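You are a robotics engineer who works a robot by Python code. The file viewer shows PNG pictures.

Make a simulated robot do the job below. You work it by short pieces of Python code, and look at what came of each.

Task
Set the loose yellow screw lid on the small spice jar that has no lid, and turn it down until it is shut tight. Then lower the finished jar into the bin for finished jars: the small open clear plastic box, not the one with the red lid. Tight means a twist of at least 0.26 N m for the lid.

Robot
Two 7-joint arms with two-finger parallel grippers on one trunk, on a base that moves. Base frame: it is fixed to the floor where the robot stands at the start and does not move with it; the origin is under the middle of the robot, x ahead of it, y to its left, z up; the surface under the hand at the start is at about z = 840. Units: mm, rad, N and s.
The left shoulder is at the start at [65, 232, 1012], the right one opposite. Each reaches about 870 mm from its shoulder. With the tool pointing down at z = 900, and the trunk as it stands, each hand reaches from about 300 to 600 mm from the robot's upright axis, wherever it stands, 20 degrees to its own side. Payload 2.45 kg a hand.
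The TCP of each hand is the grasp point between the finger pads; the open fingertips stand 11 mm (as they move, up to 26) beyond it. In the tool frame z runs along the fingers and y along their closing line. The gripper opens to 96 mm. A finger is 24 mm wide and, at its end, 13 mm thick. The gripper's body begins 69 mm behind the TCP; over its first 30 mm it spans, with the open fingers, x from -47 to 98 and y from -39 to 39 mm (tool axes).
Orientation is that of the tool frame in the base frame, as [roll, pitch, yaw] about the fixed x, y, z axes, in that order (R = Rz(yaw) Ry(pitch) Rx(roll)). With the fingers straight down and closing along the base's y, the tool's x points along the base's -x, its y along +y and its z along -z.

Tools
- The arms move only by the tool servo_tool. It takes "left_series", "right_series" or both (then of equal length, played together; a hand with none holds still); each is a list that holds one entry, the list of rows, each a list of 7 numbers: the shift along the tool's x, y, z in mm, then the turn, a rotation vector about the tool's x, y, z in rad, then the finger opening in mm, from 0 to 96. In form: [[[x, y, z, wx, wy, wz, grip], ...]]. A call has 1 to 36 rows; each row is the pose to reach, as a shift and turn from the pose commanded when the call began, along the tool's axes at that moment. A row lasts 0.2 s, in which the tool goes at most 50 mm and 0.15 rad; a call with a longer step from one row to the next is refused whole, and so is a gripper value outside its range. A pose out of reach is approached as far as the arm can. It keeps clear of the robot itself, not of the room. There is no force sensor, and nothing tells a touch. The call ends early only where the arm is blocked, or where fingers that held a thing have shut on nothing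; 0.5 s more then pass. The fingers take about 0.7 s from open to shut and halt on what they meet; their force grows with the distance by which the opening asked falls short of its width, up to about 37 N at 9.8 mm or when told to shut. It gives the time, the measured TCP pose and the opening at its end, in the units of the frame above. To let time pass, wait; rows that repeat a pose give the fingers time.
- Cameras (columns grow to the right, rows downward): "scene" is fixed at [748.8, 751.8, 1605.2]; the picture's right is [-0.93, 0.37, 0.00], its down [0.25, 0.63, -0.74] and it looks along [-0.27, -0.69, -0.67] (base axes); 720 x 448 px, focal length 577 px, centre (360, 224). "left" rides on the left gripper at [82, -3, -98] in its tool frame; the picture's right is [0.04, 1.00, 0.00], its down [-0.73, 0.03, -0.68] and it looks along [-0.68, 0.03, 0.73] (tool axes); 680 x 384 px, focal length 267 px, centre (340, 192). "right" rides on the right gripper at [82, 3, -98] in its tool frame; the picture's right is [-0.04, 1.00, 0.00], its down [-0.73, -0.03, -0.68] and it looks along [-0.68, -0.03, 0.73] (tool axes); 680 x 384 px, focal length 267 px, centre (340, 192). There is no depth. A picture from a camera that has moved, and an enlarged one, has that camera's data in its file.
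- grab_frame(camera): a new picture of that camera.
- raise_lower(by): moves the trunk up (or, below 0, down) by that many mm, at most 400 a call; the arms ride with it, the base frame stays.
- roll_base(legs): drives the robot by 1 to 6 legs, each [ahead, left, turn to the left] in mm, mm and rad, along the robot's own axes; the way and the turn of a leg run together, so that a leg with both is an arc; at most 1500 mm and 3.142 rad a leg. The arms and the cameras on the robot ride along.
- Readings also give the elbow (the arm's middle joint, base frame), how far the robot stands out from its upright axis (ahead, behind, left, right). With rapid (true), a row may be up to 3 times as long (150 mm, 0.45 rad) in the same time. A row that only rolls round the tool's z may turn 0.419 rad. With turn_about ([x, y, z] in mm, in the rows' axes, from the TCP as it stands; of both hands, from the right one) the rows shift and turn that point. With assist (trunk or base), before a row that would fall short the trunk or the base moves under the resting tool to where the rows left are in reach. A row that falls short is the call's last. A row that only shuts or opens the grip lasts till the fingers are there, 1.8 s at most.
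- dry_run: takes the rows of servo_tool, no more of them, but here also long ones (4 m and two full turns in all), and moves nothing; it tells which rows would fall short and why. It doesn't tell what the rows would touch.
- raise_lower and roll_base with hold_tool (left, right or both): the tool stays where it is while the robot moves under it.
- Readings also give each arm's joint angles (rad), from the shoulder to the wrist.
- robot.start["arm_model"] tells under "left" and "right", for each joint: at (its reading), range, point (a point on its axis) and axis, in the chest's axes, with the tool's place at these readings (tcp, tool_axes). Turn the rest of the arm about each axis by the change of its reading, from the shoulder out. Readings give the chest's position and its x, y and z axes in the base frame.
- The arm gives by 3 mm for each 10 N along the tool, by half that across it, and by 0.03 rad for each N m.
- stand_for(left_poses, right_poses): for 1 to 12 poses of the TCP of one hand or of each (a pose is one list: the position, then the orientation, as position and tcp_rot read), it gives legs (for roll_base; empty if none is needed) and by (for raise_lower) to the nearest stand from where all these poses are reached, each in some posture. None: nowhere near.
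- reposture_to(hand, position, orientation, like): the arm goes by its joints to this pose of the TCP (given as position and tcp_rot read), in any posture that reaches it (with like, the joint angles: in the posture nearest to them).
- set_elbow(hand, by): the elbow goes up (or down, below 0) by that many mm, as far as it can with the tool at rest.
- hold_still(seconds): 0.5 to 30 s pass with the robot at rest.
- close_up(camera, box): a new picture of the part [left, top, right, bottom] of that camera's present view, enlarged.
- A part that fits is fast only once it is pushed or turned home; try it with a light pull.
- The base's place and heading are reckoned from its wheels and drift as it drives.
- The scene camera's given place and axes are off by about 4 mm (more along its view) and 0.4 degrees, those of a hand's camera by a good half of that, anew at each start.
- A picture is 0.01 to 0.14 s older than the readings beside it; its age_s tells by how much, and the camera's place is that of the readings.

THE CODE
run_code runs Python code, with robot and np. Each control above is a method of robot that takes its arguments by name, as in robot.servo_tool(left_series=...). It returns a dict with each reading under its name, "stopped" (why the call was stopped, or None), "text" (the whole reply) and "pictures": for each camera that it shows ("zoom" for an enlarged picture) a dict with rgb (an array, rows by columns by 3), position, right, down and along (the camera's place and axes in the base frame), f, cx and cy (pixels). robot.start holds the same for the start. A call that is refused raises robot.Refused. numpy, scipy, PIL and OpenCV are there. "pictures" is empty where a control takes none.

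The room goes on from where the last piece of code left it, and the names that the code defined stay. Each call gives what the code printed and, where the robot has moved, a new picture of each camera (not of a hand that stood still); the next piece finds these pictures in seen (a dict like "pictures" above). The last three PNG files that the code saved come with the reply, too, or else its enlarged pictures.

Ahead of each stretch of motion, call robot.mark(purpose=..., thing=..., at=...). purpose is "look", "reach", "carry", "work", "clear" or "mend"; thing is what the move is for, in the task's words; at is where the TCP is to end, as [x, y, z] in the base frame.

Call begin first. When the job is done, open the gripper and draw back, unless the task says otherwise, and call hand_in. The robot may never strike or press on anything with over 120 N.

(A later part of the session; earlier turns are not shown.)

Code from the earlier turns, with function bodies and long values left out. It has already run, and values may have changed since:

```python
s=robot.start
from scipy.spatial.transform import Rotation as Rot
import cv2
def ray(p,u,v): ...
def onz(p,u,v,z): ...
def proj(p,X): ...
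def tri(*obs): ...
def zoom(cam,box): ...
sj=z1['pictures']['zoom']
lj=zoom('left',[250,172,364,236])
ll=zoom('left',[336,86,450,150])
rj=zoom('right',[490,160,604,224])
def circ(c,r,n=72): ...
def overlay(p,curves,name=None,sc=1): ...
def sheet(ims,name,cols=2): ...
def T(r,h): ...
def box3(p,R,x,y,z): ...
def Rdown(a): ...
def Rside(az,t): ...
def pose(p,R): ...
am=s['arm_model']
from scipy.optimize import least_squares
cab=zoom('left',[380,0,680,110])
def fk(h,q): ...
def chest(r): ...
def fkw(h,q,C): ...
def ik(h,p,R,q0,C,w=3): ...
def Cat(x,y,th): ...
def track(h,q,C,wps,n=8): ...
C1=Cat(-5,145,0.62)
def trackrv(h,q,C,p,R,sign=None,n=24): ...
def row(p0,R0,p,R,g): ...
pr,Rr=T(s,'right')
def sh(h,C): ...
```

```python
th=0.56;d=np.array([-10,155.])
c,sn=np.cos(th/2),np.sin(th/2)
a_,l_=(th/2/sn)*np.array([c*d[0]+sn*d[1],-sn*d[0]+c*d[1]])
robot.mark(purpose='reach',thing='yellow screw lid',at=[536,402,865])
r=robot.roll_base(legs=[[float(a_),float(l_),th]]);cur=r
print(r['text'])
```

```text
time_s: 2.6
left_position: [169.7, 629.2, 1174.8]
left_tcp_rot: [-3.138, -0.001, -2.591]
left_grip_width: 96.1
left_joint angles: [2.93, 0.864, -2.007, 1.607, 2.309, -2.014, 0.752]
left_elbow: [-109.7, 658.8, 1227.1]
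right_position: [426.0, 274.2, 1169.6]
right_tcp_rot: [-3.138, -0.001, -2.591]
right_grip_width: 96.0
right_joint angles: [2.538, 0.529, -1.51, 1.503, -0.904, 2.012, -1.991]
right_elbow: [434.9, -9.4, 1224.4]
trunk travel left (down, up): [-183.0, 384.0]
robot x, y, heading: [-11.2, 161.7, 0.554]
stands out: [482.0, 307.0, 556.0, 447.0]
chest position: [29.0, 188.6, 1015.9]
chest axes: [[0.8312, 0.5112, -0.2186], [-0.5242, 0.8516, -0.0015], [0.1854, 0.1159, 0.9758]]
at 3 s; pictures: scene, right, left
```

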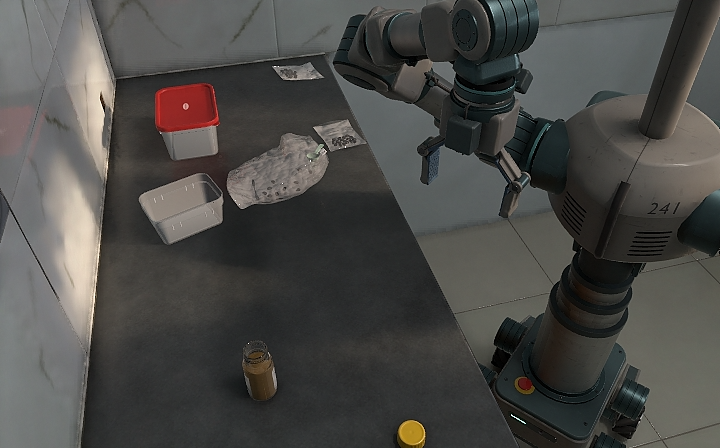

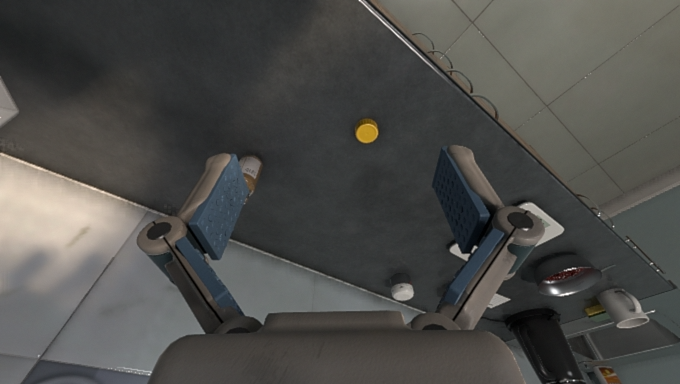

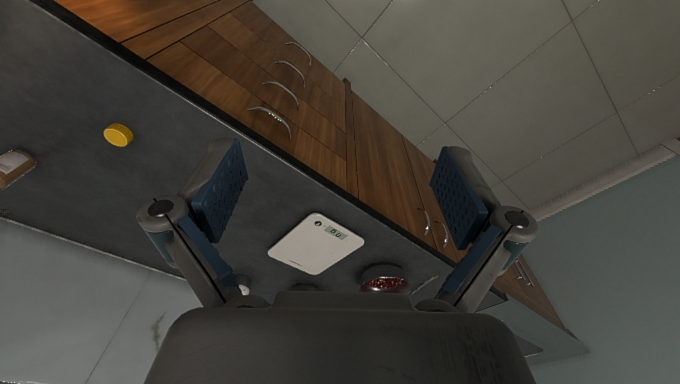

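```python
def zat(cam,X,w=114):
    p=robot.grab_frame(camera=cam)['pictures'][cam];u,v=proj(p,X)[0];H,W=p['rgb'].shape[:2];h=w*H/W
    u=min(max(u,w/2),W-w/2);v=min(max(v,h/2),H-h/2)
    return zoom(cam,[int(u-w/2),int(v-h/2),int(u+w/2),int(v+h/2)])
def ymask(p):
    hsv=cv2.cvtColor(cv2.GaussianBlur(p['rgb'],(3,3),0),cv2.COLOR_RGB2HSV)
    m=((hsv[...,0]>17)&(hsv[...,0]<35)&(hsv[...,1]>140)&(hsv[...,2]>45)).astype(np.uint8)
    m=cv2.morphologyEx(m,cv2.MORPH_OPEN,np.ones((3,3)))
    cs,_=cv2.findContours(m,cv2.RETR_EXTERNAL,cv2.CHAIN_APPROX_NONE)
    return max(cs,key=cv2.contourArea)[:,0,:].astype(float)+0.5
D=np.array([[np.cos(t),np.sin(t)] for t in np.linspace(0,2*np.pi,48,endpoint=False)])
def lidc(x,y,z0,h,r,e=1.5): return [circ([x,y,z0],r),circ([x,y,z0+h-e],r),circ([x,y,z0+h],r-e)]
def lidres(p,c,x):
    uv=proj(p,np.vstack(lidc(*x)));dist=(np.array(x[:3])-p['position'])@p['along']
    return ((uv@D.T).max(0)-(c@D.T).max(0)-0.5)*dist/p['f']
rl1=zat('right',[536,402,848]);ll1=zat('left',[536,402,848])
V={'l0':ll,'r1':rl1,'l1':ll1};Cn={k:ymask(v) for k,v in V.items()}
for ks in (['r1','l1'],['l0','l1'],['l0','r1','l1']):
    o=least_squares(lambda x:np.concatenate([lidres(V[k],Cn[k],x) for k in ks]),[536,402,838,18,20]);print(ks,o.x.round(1),o.fun.std().round(2))
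for k in V:
  for z0 in (835,840):
    o=least_squares(lambda x:lidres(V[k],Cn[k],[x[0],x[1],z0,x[2],x[3]]),[536,402,18,20]);print(k,z0,o.x.round(1),o.fun.std().round(2))
```

```text
['r1', 'l1'] [539.7 389.3 835.7  18.5  19.4] 0.74
['l0', 'l1'] [526.9 395.2 848.7  18.1  18.8] 0.97
['l0', 'r1', 'l1'] [534.8 392.3 841.1  17.2  19.5] 3.6
l0 835 [535.2 399.3  18.2  19.5] 0.13
l0 840 [532.7 398.1  18.   19.3] 0.13
r1 835 [541.1 390.3  17.9  19.7] 0.1
r1 840 [538.9 388.5  17.7  19.5] 0.1
l1 835 [539.  388.9  18.7  19.3] 0.2
l1 840 [534.  391.1  18.6  19.1] 0.2
at 3 s; pictures: 057_zoom.png, 059_zoom.png
```

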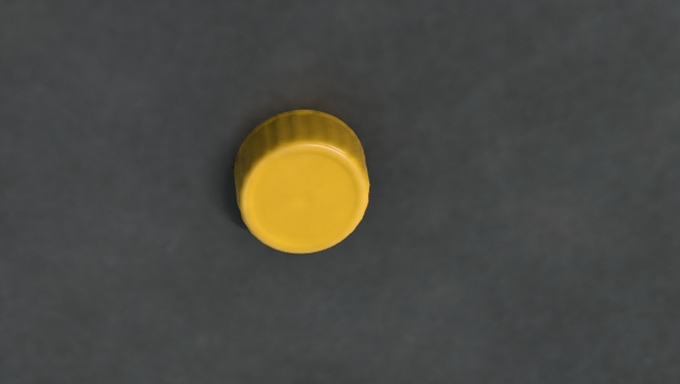

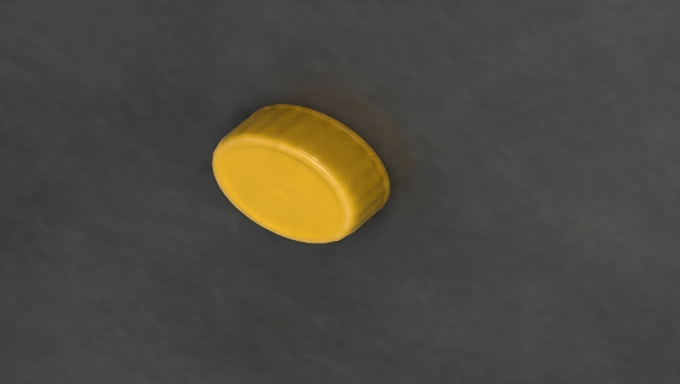

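```python
from scipy.interpolate import CubicSpline, PchipInterpolator
def ease(n,a=0.25):
    t=np.linspace(0,1,2001);v=np.clip(np.minimum(t,1-t)/a,0,1);v=0.5-0.5*np.cos(np.pi*v);c=np.cumsum(v);c/=c[-1]
    return np.interp(np.arange(1,n+1)/n,t,c)
def path(h,pts,R,g,n,longway=False,a=0.25,start=None,rfrac=1.0):
    p0,R0=start if start is not None else T(cur,h)
    W=np.array([p0]+[np.array(x,float) for x in pts]);L=np.r_[0,np.cumsum(np.linalg.norm(np.diff(W,axis=0),axis=1)+1e-6)];L/=L[-1]
    sp=PchipInterpolator(L,W);rv=Rot.from_matrix(R0.T@R).as_rotvec()
    if longway: an=np.linalg.norm(rv);rv=rv*(an-2*np.pi)/an
    g0,g1=g if isinstance(g,tuple) else (g,g)
    return [[float(v) for v in np.r_[R0.T@(sp(u)-p0),rv*min(1,u/rfrac),g0+(g1-g0)*u]] for u in ease(n,a)]
def steps(rows):
    A=np.vstack([np.zeros(7),rows]);Rs=Rot.from_rotvec(A[:,3:6])
    return np.linalg.norm(np.diff(A[:,:3],axis=0),axis=1).max().round(1),(Rs[:-1].inv()*Rs[1:]).magnitude().max().round(3)
C=chest(cur)
RL=Rside(-0.45,0.14)
pL,RL0=T(cur,'left')
for lw in (False,True):
    rows=path('left',[[380,470,960]],RL,96,32,longway=lw,a=0.15)
    ext=rows+[row(pL,RL0,[610,285,900],RL,96),row(pL,RL0,[711,237,884],RL,96)]
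    print(lw,steps(rows),robot.dry_run(left_series=[ext])['text'])
    q=trackrv('left',np.array(cur['left_joint angles']),C,[380,470,960],RL,lw)
    track('left',q,C,[([610,285,900],RL),([711,237,884],RL)])
qR=track('right',np.array(cur['right_joint angles']),C,[([540,389,865],Rdown(-2.45)),([715,235,975],Rdown(-2.6)),([715,235,945],Rdown(-2.6))])
```

```text
False (np.float64(12.5), np.float64(0.088)) every row is in reach
rv [ 1.48  0.81 -1.7 ] [ 166.  627. 1178.]
4 [ 2.85  0.89 -2.06  1.62  2.5  -1.82  1.06] 0.0 [[-102.0, 672.0, 1214.0], [190.0, 657.0, 1340.0]]
8 [ 2.78  0.95 -2.11  1.71  2.63 -1.54  1.31] 0.0 [[-105.0, 688.0, 1190.0], [200.0, 677.0, 1280.0]]
12 [ 2.71  1.03 -2.16  1.85  2.72 -1.19  1.52] 0.0 [[-114.0, 703.0, 1161.0], [200.0, 680.0, 1210.0]]
16 [ 2.63  1.09 -2.22  2.02  2.78 -0.77  1.68] 0.0 [[-119.0, 713.0, 1134.0], [195.0, 662.0, 1134.0]]
20 [ 2.45  1.1  -2.2   2.19  2.86 -0.28  1.77] 0.0 [[-106.0, 724.0, 1107.0], [191.0, 621.0, 1058.0]]
24 [ 2.08  1.03 -1.99  2.31  2.85  0.26  1.91] 0.0 [[-60.0, 735.0, 1058.0], [196.0, 559.0, 989.0]]
left [610 285 900] [ 1.85  0.12 -1.89  1.56  2.86  0.44  2.01] 0.0 elbow [ 207.  585. 1024.]
left [711 237 884] [ 1.7  -0.22 -1.79  0.92  2.76  0.16  2.03] 0.0 elbow [253. 475. 977.]
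True (np.float64(12.5), np.float64(0.143)) left hand would fall short: row 16, 17, 18, 19, 20, 21, 22, 23, 24, 25, 26, 27, 28, 29, 30, 31, 32, 33 (row 16: joint 4 at its end (1 is at the shoulder); short by 7.0 mm and 0.087 rad; another posture of the arm reaches the last pose; with assist the robot looks for a place from which the rows are in reach)
rv [-2.4  -1.31  2.76] [ 166.  627. 1178.]
4 [ 2.92  0.78 -1.95  1.93  1.99 -1.88  0.49] 0.0 [[-92.0, 647.0, 1246.0], [185.0, 512.0, 1327.0]]
8 [ 2.89  0.72 -1.94  2.26  1.62 -1.73  0.32] 0.0 [[-72.0, 638.0, 1255.0], [169.0, 431.0, 1237.0]]
12 [ 2.84  0.64 -2.04  2.51  1.12 -1.6   0.17] 10.0 [[-42.0, 632.0, 1259.0], [149.0, 405.0, 1143.0]]
16 [ 2.82  0.5  -2.39  2.51  0.45 -1.32  0.03] 52.6 [[-4.0, 613.0, 1268.0], [174.0, 440.0, 1068.0]]
20 [ 2.61  0.77 -2.57  2.51 -0.4  -1.   -0.35] 20.0 [[-32.0, 689.0, 1184.0], [155.0, 512.0, 997.0]]
24 [ 2.51  0.82 -2.51  2.31 -0.94 -0.48 -0.42] 0.0 [[-33.0, 703.0, 1157.0], [196.0, 559.0, 989.0]]
left [610 285 900] [ 2.14 -0.05 -2.28  1.56 -0.54 -0.6  -0.43] 0.0 elbow [ 220.  531. 1114.]
left [711 237 884] [ 1.89 -0.3  -2.16  0.92 -0.77 -0.29 -0.29] 0.0 elbow [ 259.  454. 1028.]
right [540 389 865] [ 2.01  0.4  -1.75  1.39 -1.35  1.52 -2.32] 0.0 elbow [ 493.   74. 1081.]
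right [715 235 975] [ 2.14  0.56 -1.75  0.88 -1.34  1.76 -2.81] 0.0 elbow [ 493.   17. 1114.]
right [715 235 945] [ 2.1   0.59 -1.76  0.94 -1.35  1.71 -2.78] 0.0 elbow [ 497.    9. 1101.]
at 3 s; pictures: scene
```

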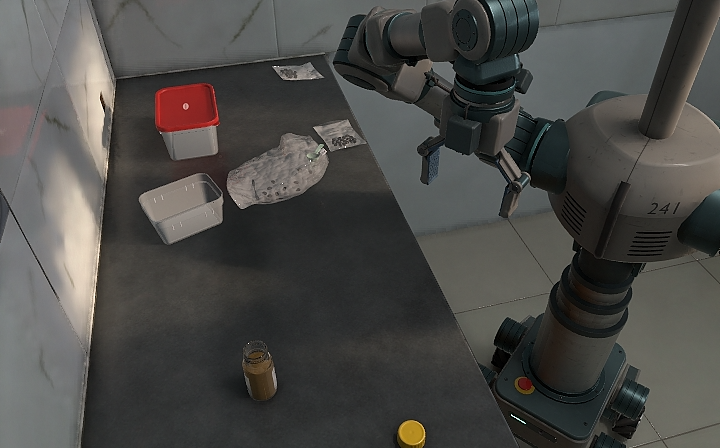

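```python
def go(L=None,R=None,show=True,**kw):
    global cur
    a={}
    if L is not None:a['left_series']=[L]
    if R is not None:a['right_series']=[R]
    cur=robot.servo_tool(**a,**kw)
    if show:
        print('stopped:',cur['stopped'],'t',cur['time_s'],'chest',cur['chest position'])
        for h in('left','right'):print(h,cur[h+'_position'],cur[h+'_tcp_rot'],cur[h+'_grip_width'],cur[h+'_joint angles'],cur[h+'_elbow'])
    return cur
Lr=path('left',[[380,470,960]],RL,96,22,a=0.18)
Rr_=path('right',[[520,369,1010],[540,389,905]],Rdown(-2.45),(96,62),22)
print(steps(Lr),steps(Rr_));dr=robot.dry_run(left_series=[Lr],right_series=[Rr_]);print(dr['text'])
if 'every row' in dr['text']:
    robot.mark(purpose='reach',thing='yellow screw lid',at=[540,389,905])
    go(Lr,Rr_)
```

```text
(np.float64(18.9), np.float64(0.133)) (np.float64(20.2), np.float64(0.009))
every row is in reach
stopped: None t 8.1 chest [30.4, 188.1, 1015.2]
left [378.2, 468.7, 960.4] [3.132, -1.429, -0.435] 96.1 [2.304, 0.974, -2.238, 2.34, 2.529, 0.335, 2.299] [-56.6, 722.9, 1103.2]
right [538.1, 387.6, 905.8] [3.137, -0.002, -2.446] 63.2 [2.157, 0.393, -1.843, 1.395, -1.213, 1.51, -2.342] [484.6, 67.5, 1124.5]
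at 8 s; pictures: scene, right, left
```

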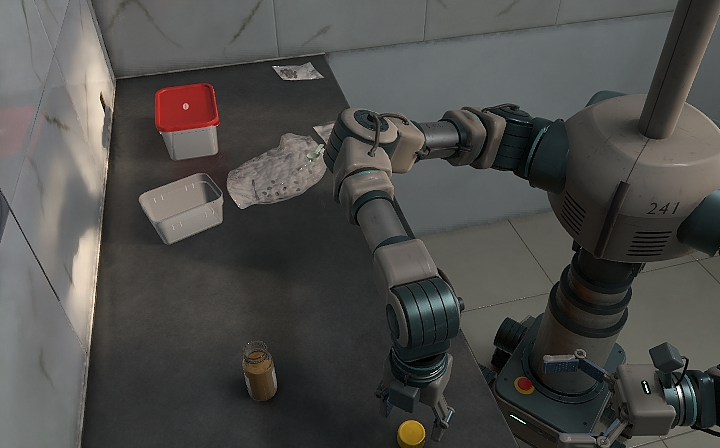

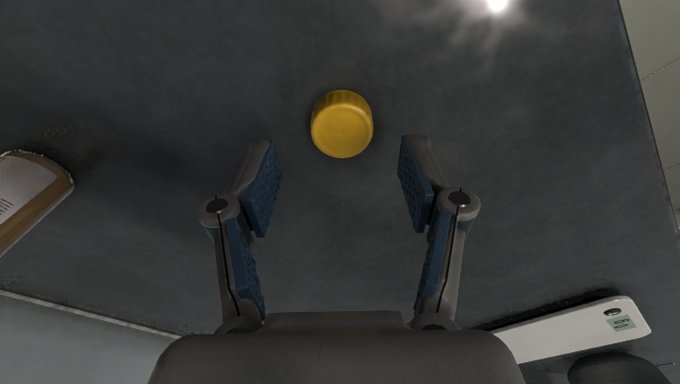

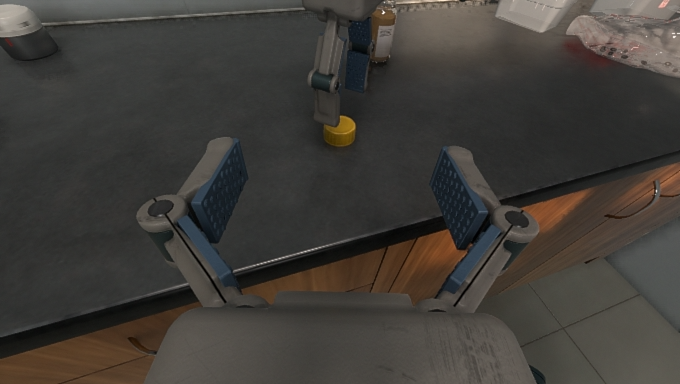

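```python
st2=cur
rl2=zat('right',[540,389,848],w=240);ll2=zat('left',[540,389,875],w=170)
V['r2']=rl2;Cn['r2']=ymask(rl2)
for ks in (['r1','r2'],['r1','l1','r2'],['l1','r2']):
    o=least_squares(lambda x:np.concatenate([lidres(V[k],Cn[k],x) for k in ks]),[536,402,838,18,20]);print(ks,o.x.round(1),o.fun.std().round(2))
for z0 in (833,836,839):
    o=least_squares(lambda x:lidres(rl2,Cn['r2'],[x[0],x[1],z0,x[2],x[3]]),[536,402,18,20]);print(z0,o.x.round(1),o.fun.std().round(2))
pr,Rr=T(cur,'right')
def pads(p,R,w,zt,ln=40):
    return [p+np.array([(-12,sg*w/2,zt),(12,sg*w/2,zt),(12,sg*w/2,zt-ln),(-12,sg*w/2,zt-ln),(-12,sg*w/2,zt)])@R.T for sg in(1,-1)]
cv=pads(pr,Rr,63.2,20)+lidc(540,389,836,18,19.5)
overlay(rl2,cv,'a.png',2);overlay(ll2,cv,'b.png',2)
sg=zoom('scene',[520,330,720,448]);overlay(sg,[],'c.png',2)
```

```text
['r1', 'r2'] [538.7 390.  838.4  17.7  19.6] 0.9
['r1', 'l1', 'r2'] [538.6 389.9 837.1  18.5  19.4] 0.97
['l1', 'r2'] [537.2 390.3 837.7  18.9  19.2] 0.62
833 [539.9 392.4  18.9  20.1] 0.17
836 [538.7 391.5  18.6  19.8] 0.17
839 [537.5 390.5  18.3  19.4] 0.16
at 8 s; pictures: a.png, b.png, c.png
```

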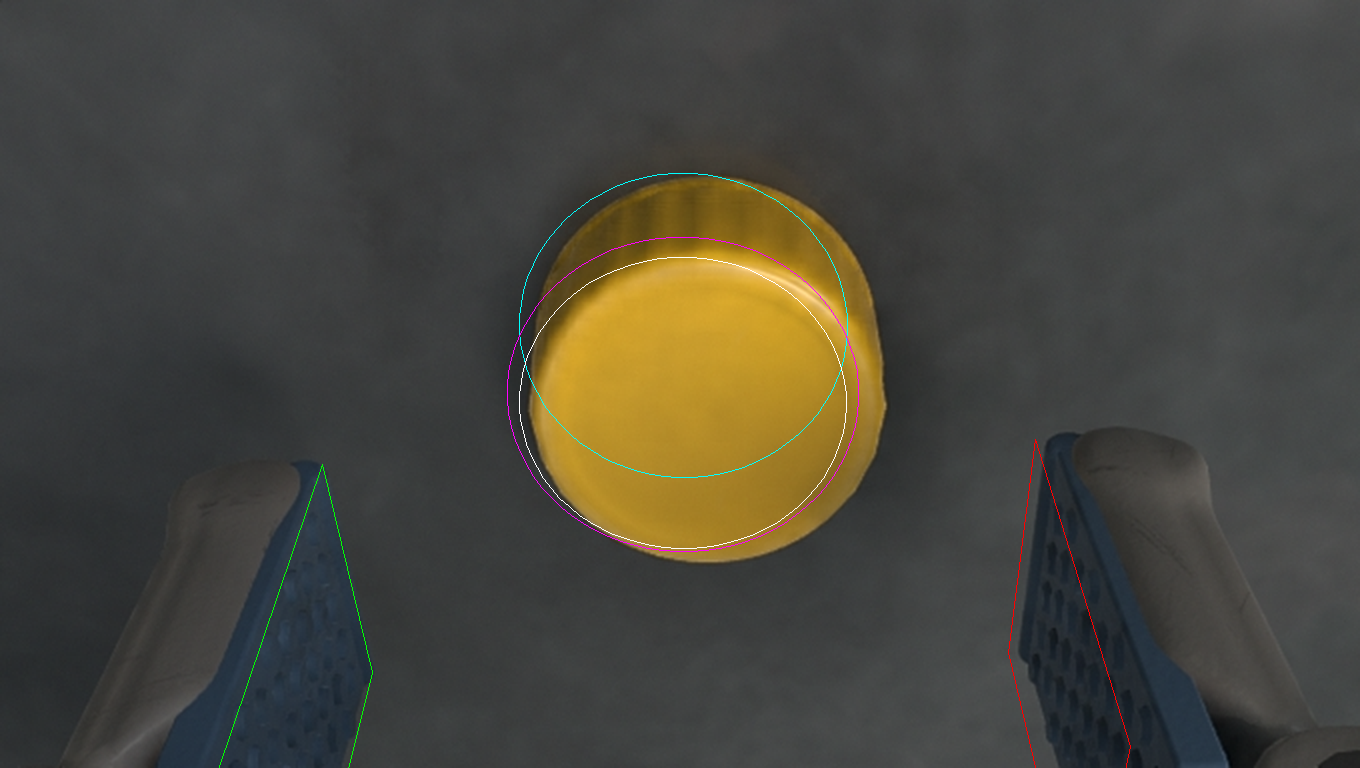

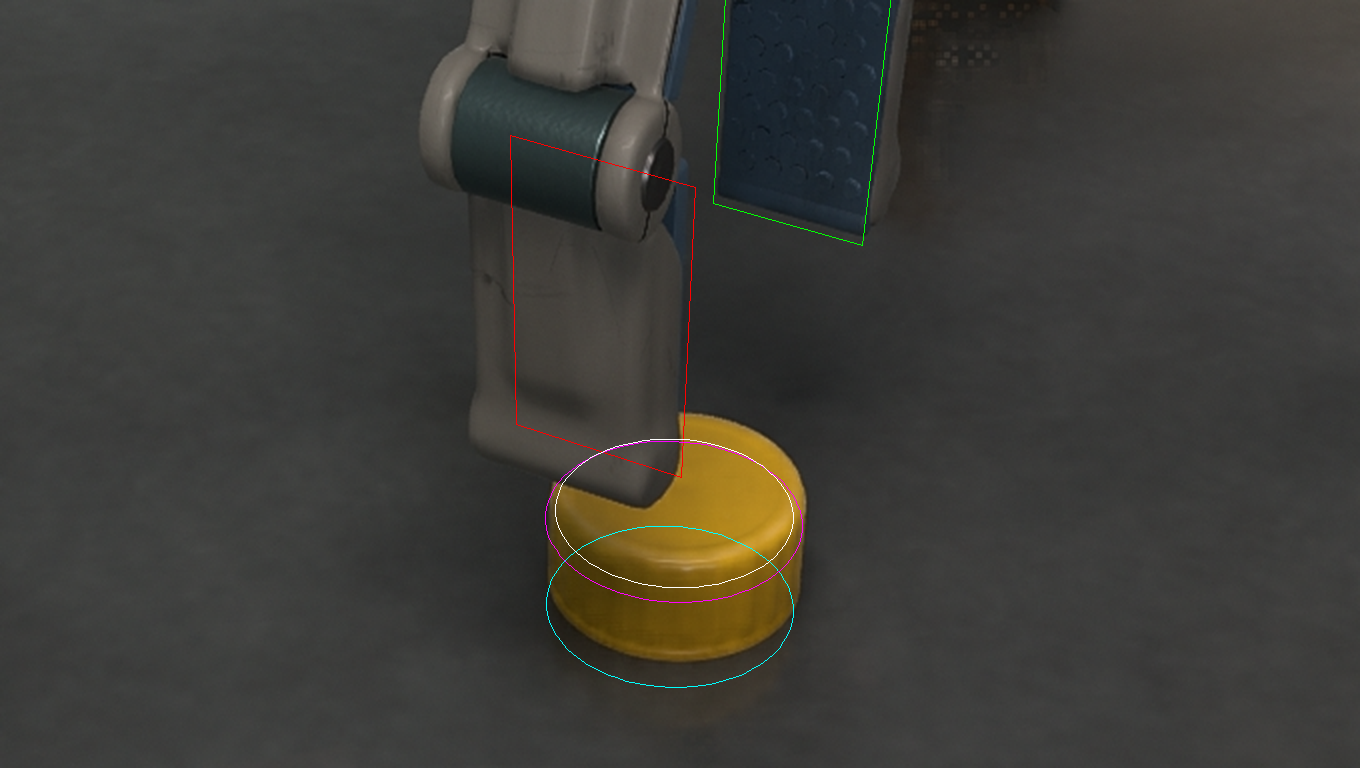

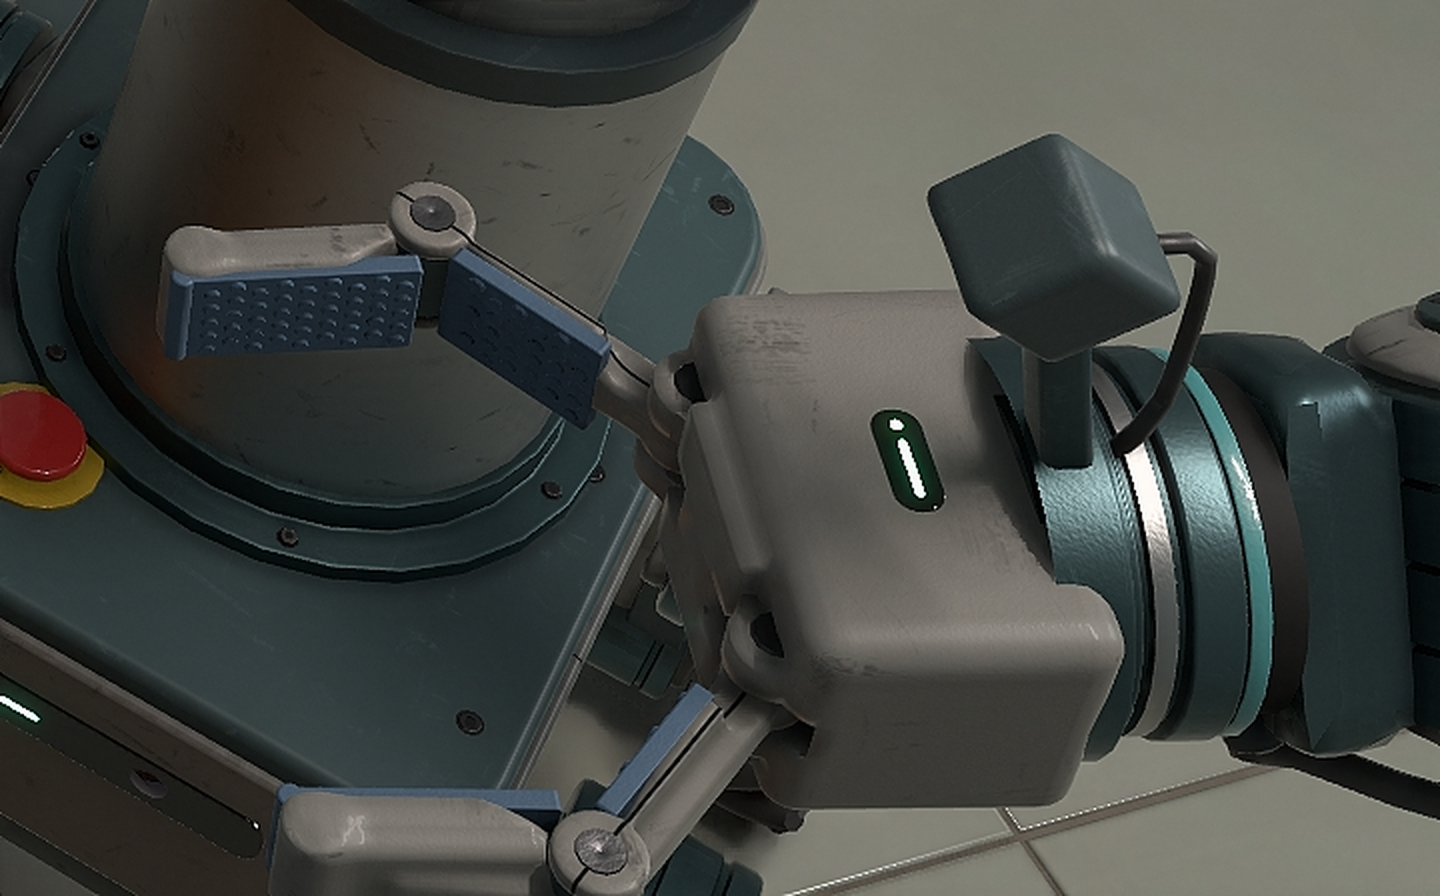

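```python
V['l2']=ll2;Cn['l2']=ymask(ll2)
ang=np.arctan2(D[:,1],D[:,0]);okd={k:np.ones(48,bool) for k in V};okd['l2']=~((ang<-1.2)|(ang>3.0))
def adj(p,e):
    B=np.c_[p['right'],p['down'],p['along']];B2=B@Rot.from_rotvec(e[3:]).as_matrix()
    q=dict(p);q['position']=np.array(p['position'])+B@e[:3];q['right'],q['down'],q['along']=B2.T;return q
def f(x):
    E={'l':x[5:11],'r':x[11:17]};o=[]
    for k in ('r1','l1','r2','l2'):
        o.append(lidres(adj(V[k],E[k[0]]),Cn[k],x[:5])[okd[k]]/4)
    for e in E.values(): o+= [e[:3]/1.5,e[3:]/0.003]
    return np.concatenate(o)
o=least_squares(f,np.r_[538,390,838,18,19.5,np.zeros(12)]);print(o.x.round(3))
o=least_squares(lambda x:np.concatenate([lidres(V[k],Cn[k],x)[okd[k]] for k in('r2','l2')]),[536,402,838,18,20]);print(o.x.round(1),o.fun.std())
print(Rr.T@(rl2['position']-pr))
```

```text
[ 5.37452e+02  3.90251e+02  8.40382e+02  1.79490e+01  1.93270e+01
 -2.44000e-01  1.15700e+00 -1.68000e-01 -2.00000e-03 -1.00000e-03
 -1.00000e-03 -2.00000e-02  3.08000e-01 -8.80000e-02  0.00000e+00
  3.00000e-03  1.00000e-03]
[536.3 389.6 843.1  17.1  19.1] 0.433771351526123
[ 83.02944751   4.98301965 -96.61226818]
at 8 s; pictures: none, as the robot has not moved
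```

```python
robot.mark(purpose='reach',thing='yellow screw lid',at=[537.3,390.2,868])
rows=path('right',[[537.3,390.2,868]],Rdown(-2.45),(62,54),5,a=0.4)
rows.append(rows[-1][:6]+[33.0])
go(R=rows)
pr,Rr=T(cur,'right')
rl3=zat('right',[537,390,850],w=200);ll3=zat('left',[537,390,858],w=130)
cv=pads(pr,Rr,cur['right_grip_width'],24)+lidc(pr[0],pr[1],840,18,19.3)
overlay(rl3,cv,'a.png',2);overlay(ll3,cv,'b.png',2)
```

```text
stopped: None t 10.1 chest [30.4, 188.1, 1015.2]
left [378.1, 468.5, 960.6] [3.134, -1.429, -0.437] 96.1 [2.306, 0.974, -2.238, 2.34, 2.529, 0.335, 2.299] [-56.6, 722.9, 1103.2]
right [537.4, 390.4, 867.9] [-3.139, 0.003, -2.453] 38.7 [2.1, 0.391, -1.862, 1.422, -1.264, 1.452, -2.309] [490.4, 70.2, 1106.0]
at 10 s; pictures: scene, right, a.png, b.png
```

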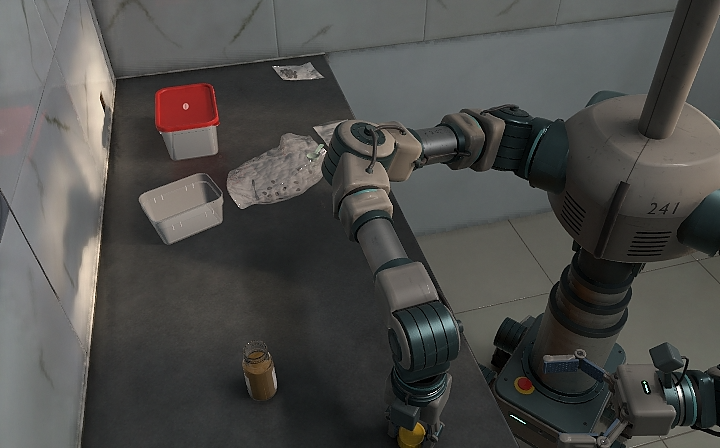

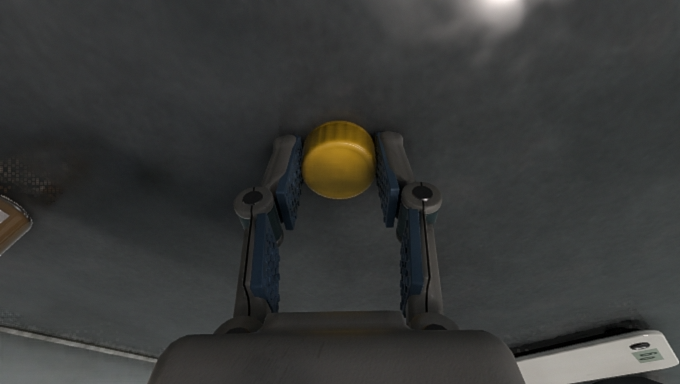

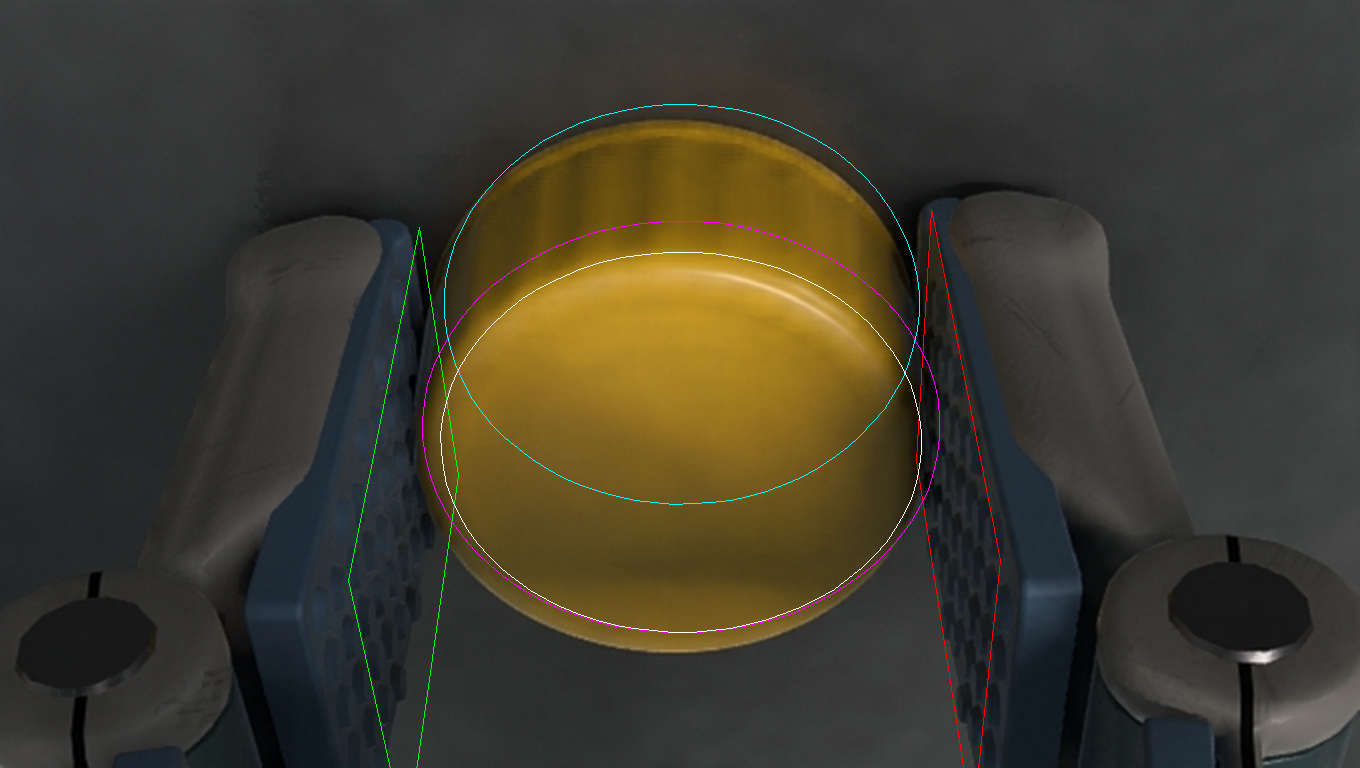

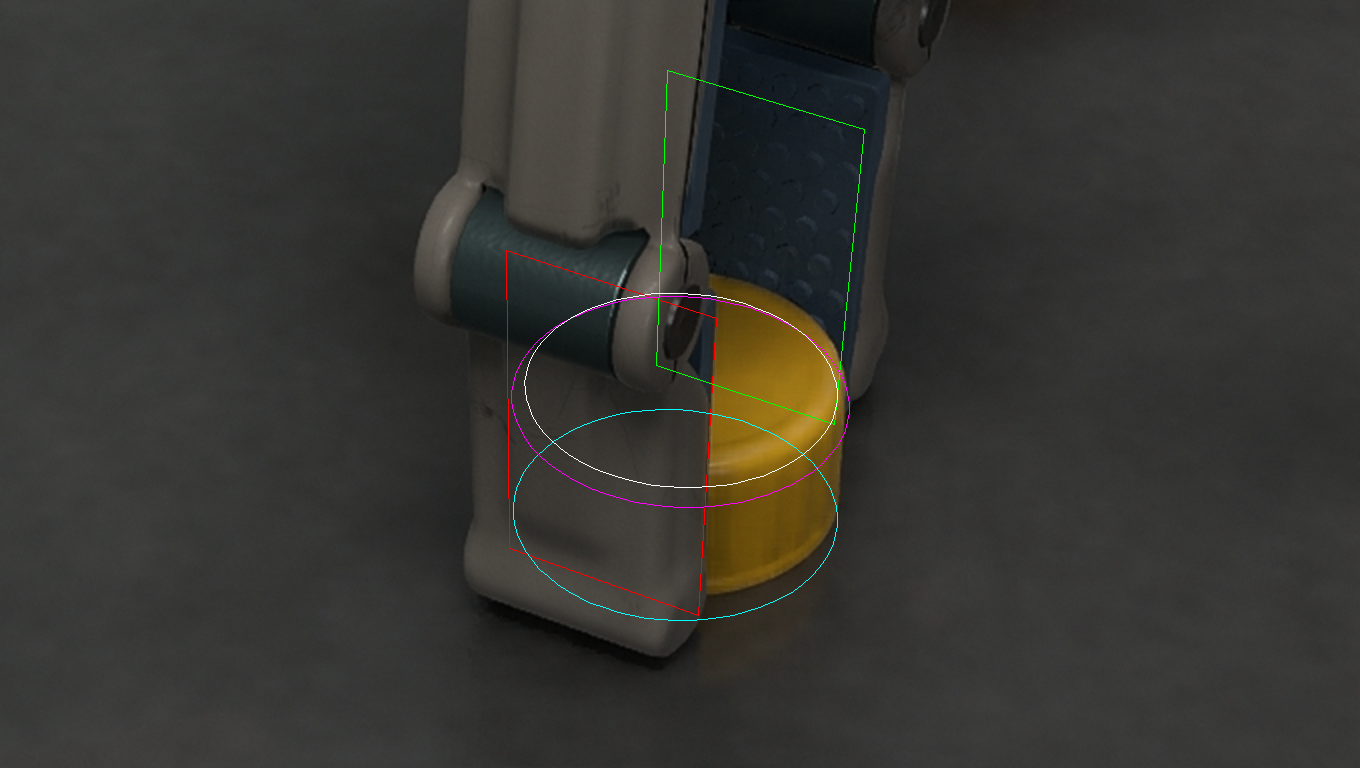

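```python
lj2=zat('left',[712,237,880],w=130)
rj2=zat('right',[712,237,850],w=130)
def jarc(x,y,z0=842.5,r=22,H=97,rn=17): return [circ([x,y,z0+1],r-0.5),circ([x,y,z0+68],r),circ([x,y,z0+H],rn)]
sheet([overlay(lj,jarc(707,245)),overlay(rj,jarc(711,245)),overlay(lj2,jarc(712,237)),overlay(st2['pictures']['right'],jarc(712,237)),overlay(rj2,jarc(712,237)),overlay(sj,jarc(710,258))],'a.png')
```

```text
Traceback (most recent call last):
  File "code19", line 5, in <module>
    sheet([overlay(lj,jarc(707,245)),overlay(rj,jarc(711,245)),overlay(lj2,jarc(712,237)),overlay(st2['pictures']['right'],jarc(712,237)),overlay(rj2,jarc(712,237)),overlay(sj,jarc(710,258))],'a.png')
                                                                                                  ~~~~~~~~~~~~~~~^^^^^^^^^
KeyError: 'right'
at 10 s; pictures: 078_zoom.png, 080_zoom.png
```

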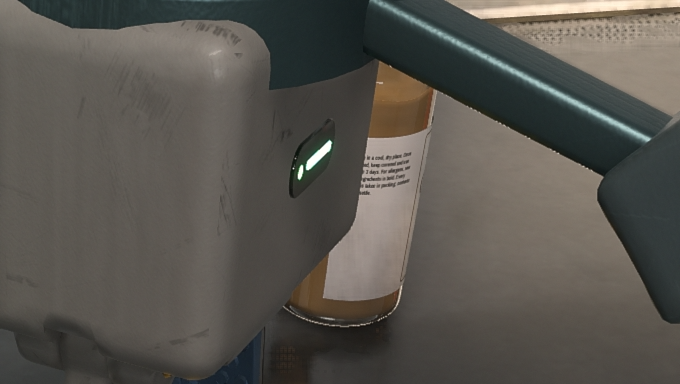

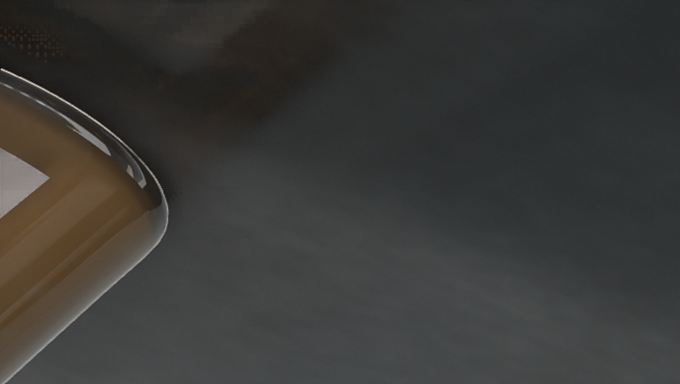

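```python
sheet([overlay(lj,jarc(707,245)),overlay(rj,jarc(711,245)),overlay(lj2,jarc(712,237)),overlay(rj2,jarc(712,237)),overlay(sj,jarc(710,258))],'a.png')
```

```text
at 10 s; pictures: a.png
```

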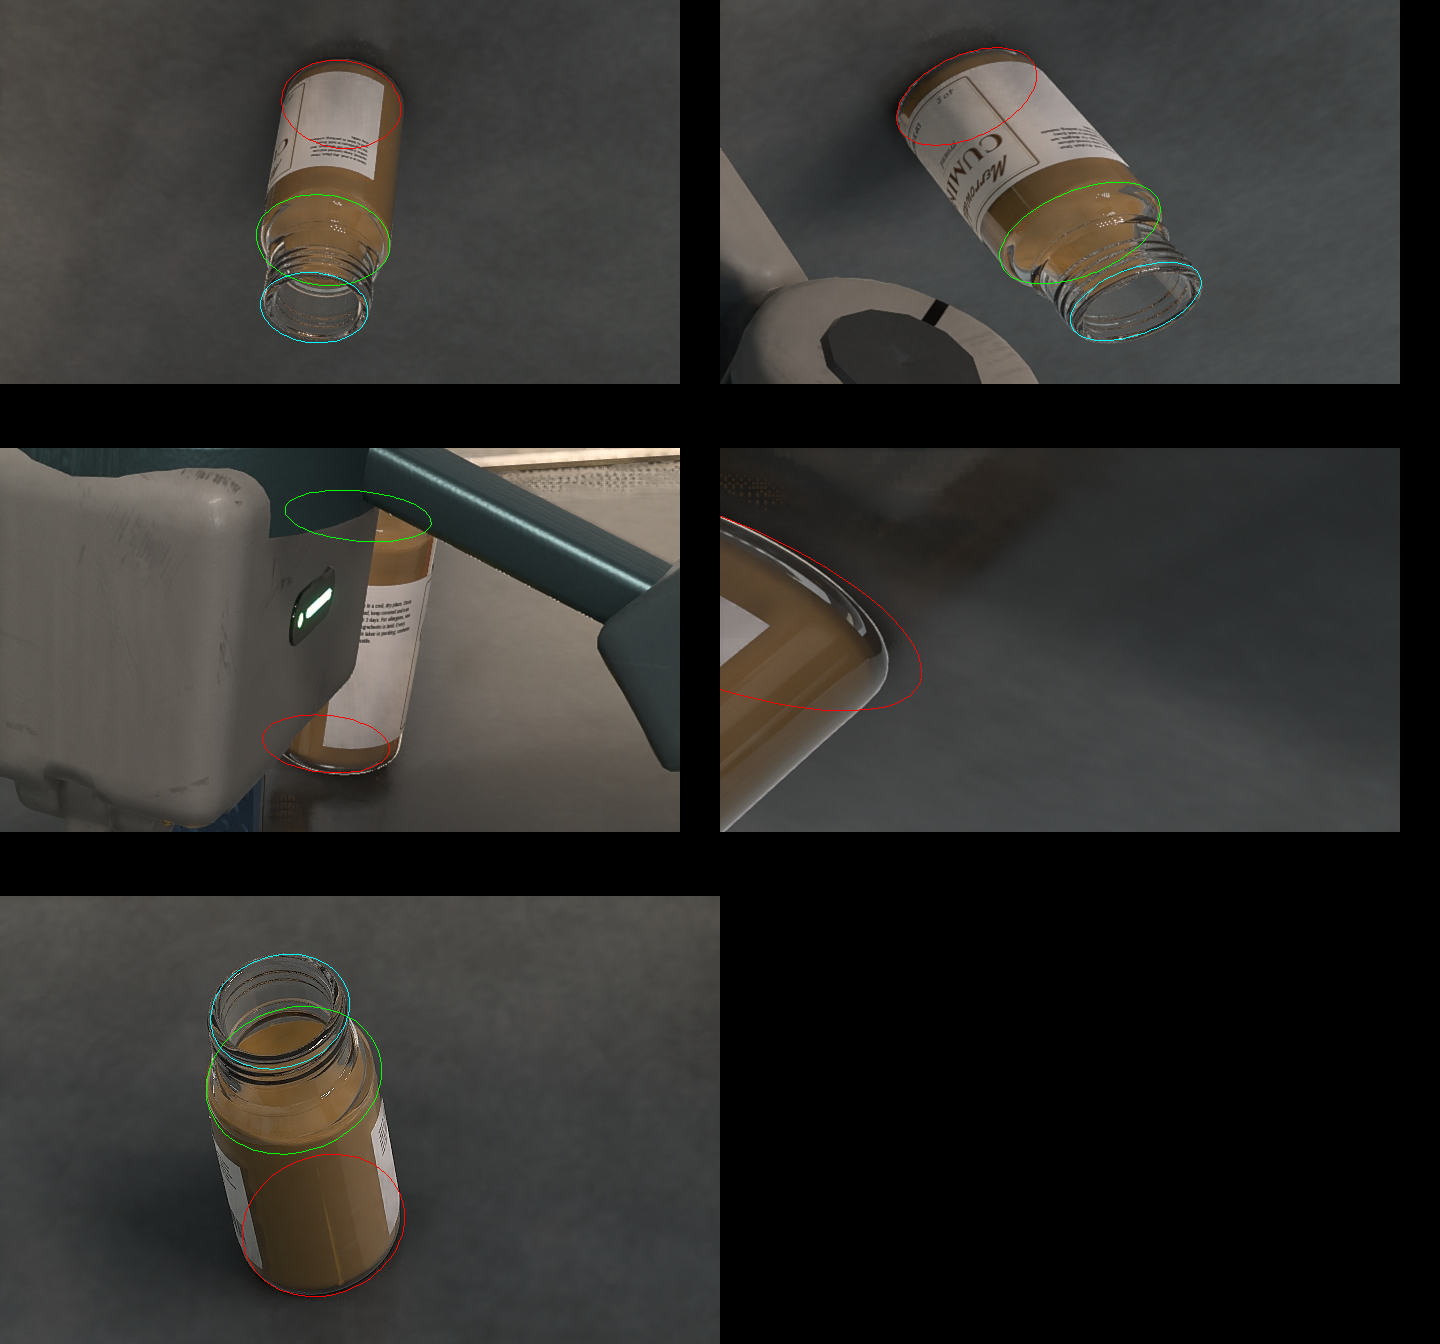

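```python
RL=Rside(-0.45,0.13)
Rr_=path('right',[[543,385,925],[620,315,985],[710,232,990]],Rdown(-2.58),33,16)
Lr=[[0,0,0,0,0,0,96.]]*2+path('left',[[520,340,925],[655,258.5,898]],RL,(96,74),16)
Rr_=path('right',[[543,385,925],[620,315,985],[710,232,990]],Rdown(-2.58),33,18)
pl,Rl=T(cur,'left');pr,Rr=T(cur,'right')
for a,b_ in list(zip(Lr,Rr_))[::2]: print((pl+Rl@a[:3]).round(),(pr+Rr@b_[:3]).round(),((pl+Rl@a[:3])-(pr+Rr@b_[:3])).round())
print(steps(Lr),steps(Rr_));dr=robot.dry_run(left_series=[Lr],right_series=[Rr_]);print(dr['text'])
if 'every row' in dr['text']:
    robot.mark(purpose='carry',thing='yellow screw lid',at=[710,232,990])
    go(Lr,Rr_)
```

```text
[378. 468. 961.] [537. 390. 869.] [-159.   78.   92.]
[379. 467. 960.] [538. 390. 890.] [-159.   78.   70.]
[399. 446. 955.] [544. 384. 928.] [-144.   61.   27.]
[440. 406. 944.] [565. 365. 957.] [-125.   41.  -13.]
[484. 368. 933.] [599. 334. 979.] [-115.   34.  -46.]
[530. 333. 923.] [632. 304. 986.] [-102.   29.  -63.]
[578. 301. 913.] [664. 275. 989.] [-86.  26. -76.]
[628. 273. 903.] [695. 246. 990.] [-67.  27. -87.]
[654. 259. 898.] [709. 233. 990.] [-56.  27. -92.]
(np.float64(29.7), np.float64(0.001)) (np.float64(25.8), np.float64(0.009))
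every row is in reach
stopped: None t 15.0 chest [32.1, 186.5, 1014.9]
left [655.4, 258.8, 896.5] [3.135, -1.438, -0.447] 72.7 [1.943, -0.063, -2.044, 1.354, 2.691, 0.424, 2.384] [234.5, 528.6, 1052.3]
right [710.6, 230.4, 987.7] [3.138, -0.002, -2.58] 38.7 [2.22, 0.574, -1.847, 0.939, -1.258, 1.752, -2.808] [486.9, 5.8, 1136.5]
at 15 s; pictures: scene, right, left
```

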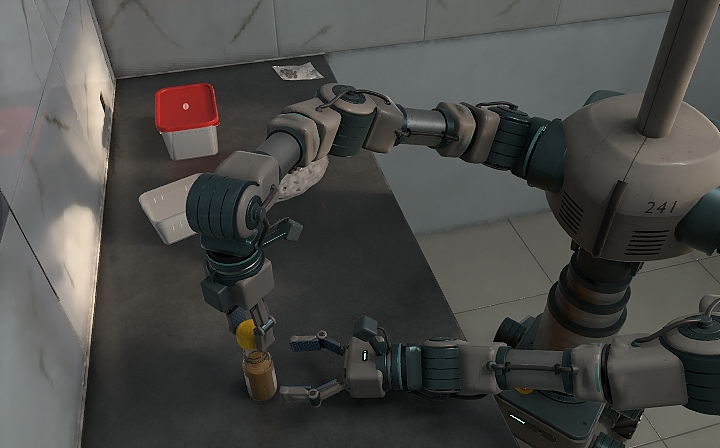

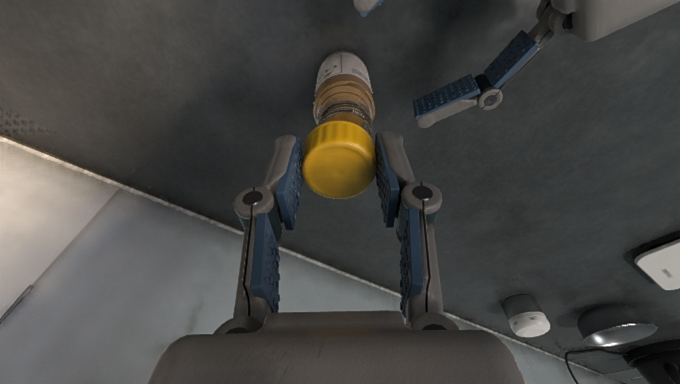

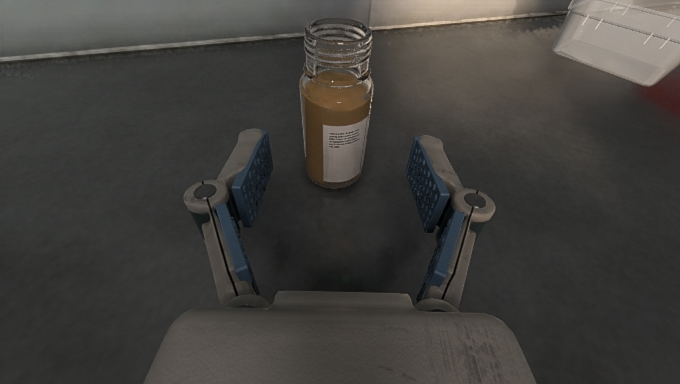

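```python
st4=cur
lj4=zoom('left',[170,5,510,197]);rj4=zoom('right',[200,42,484,202]);lb4=zoom('left',[510,0,680,96])
pl,Rl=T(cur,'left');pr,Rr=T(cur,'right')
cv=jarc(710,232,r=21.5,H=96,rn=16.5)
overlay(lj4,cv+pads(pl,Rl,72.7,18),'a.png',2);overlay(rj4,cv+lidc(pr[0],pr[1],pr[2]-25.5,18,19.3),'b.png',2);overlay(lb4,[],'c.png',1)
```

```text
at 15 s; pictures: a.png, b.png, c.png
```

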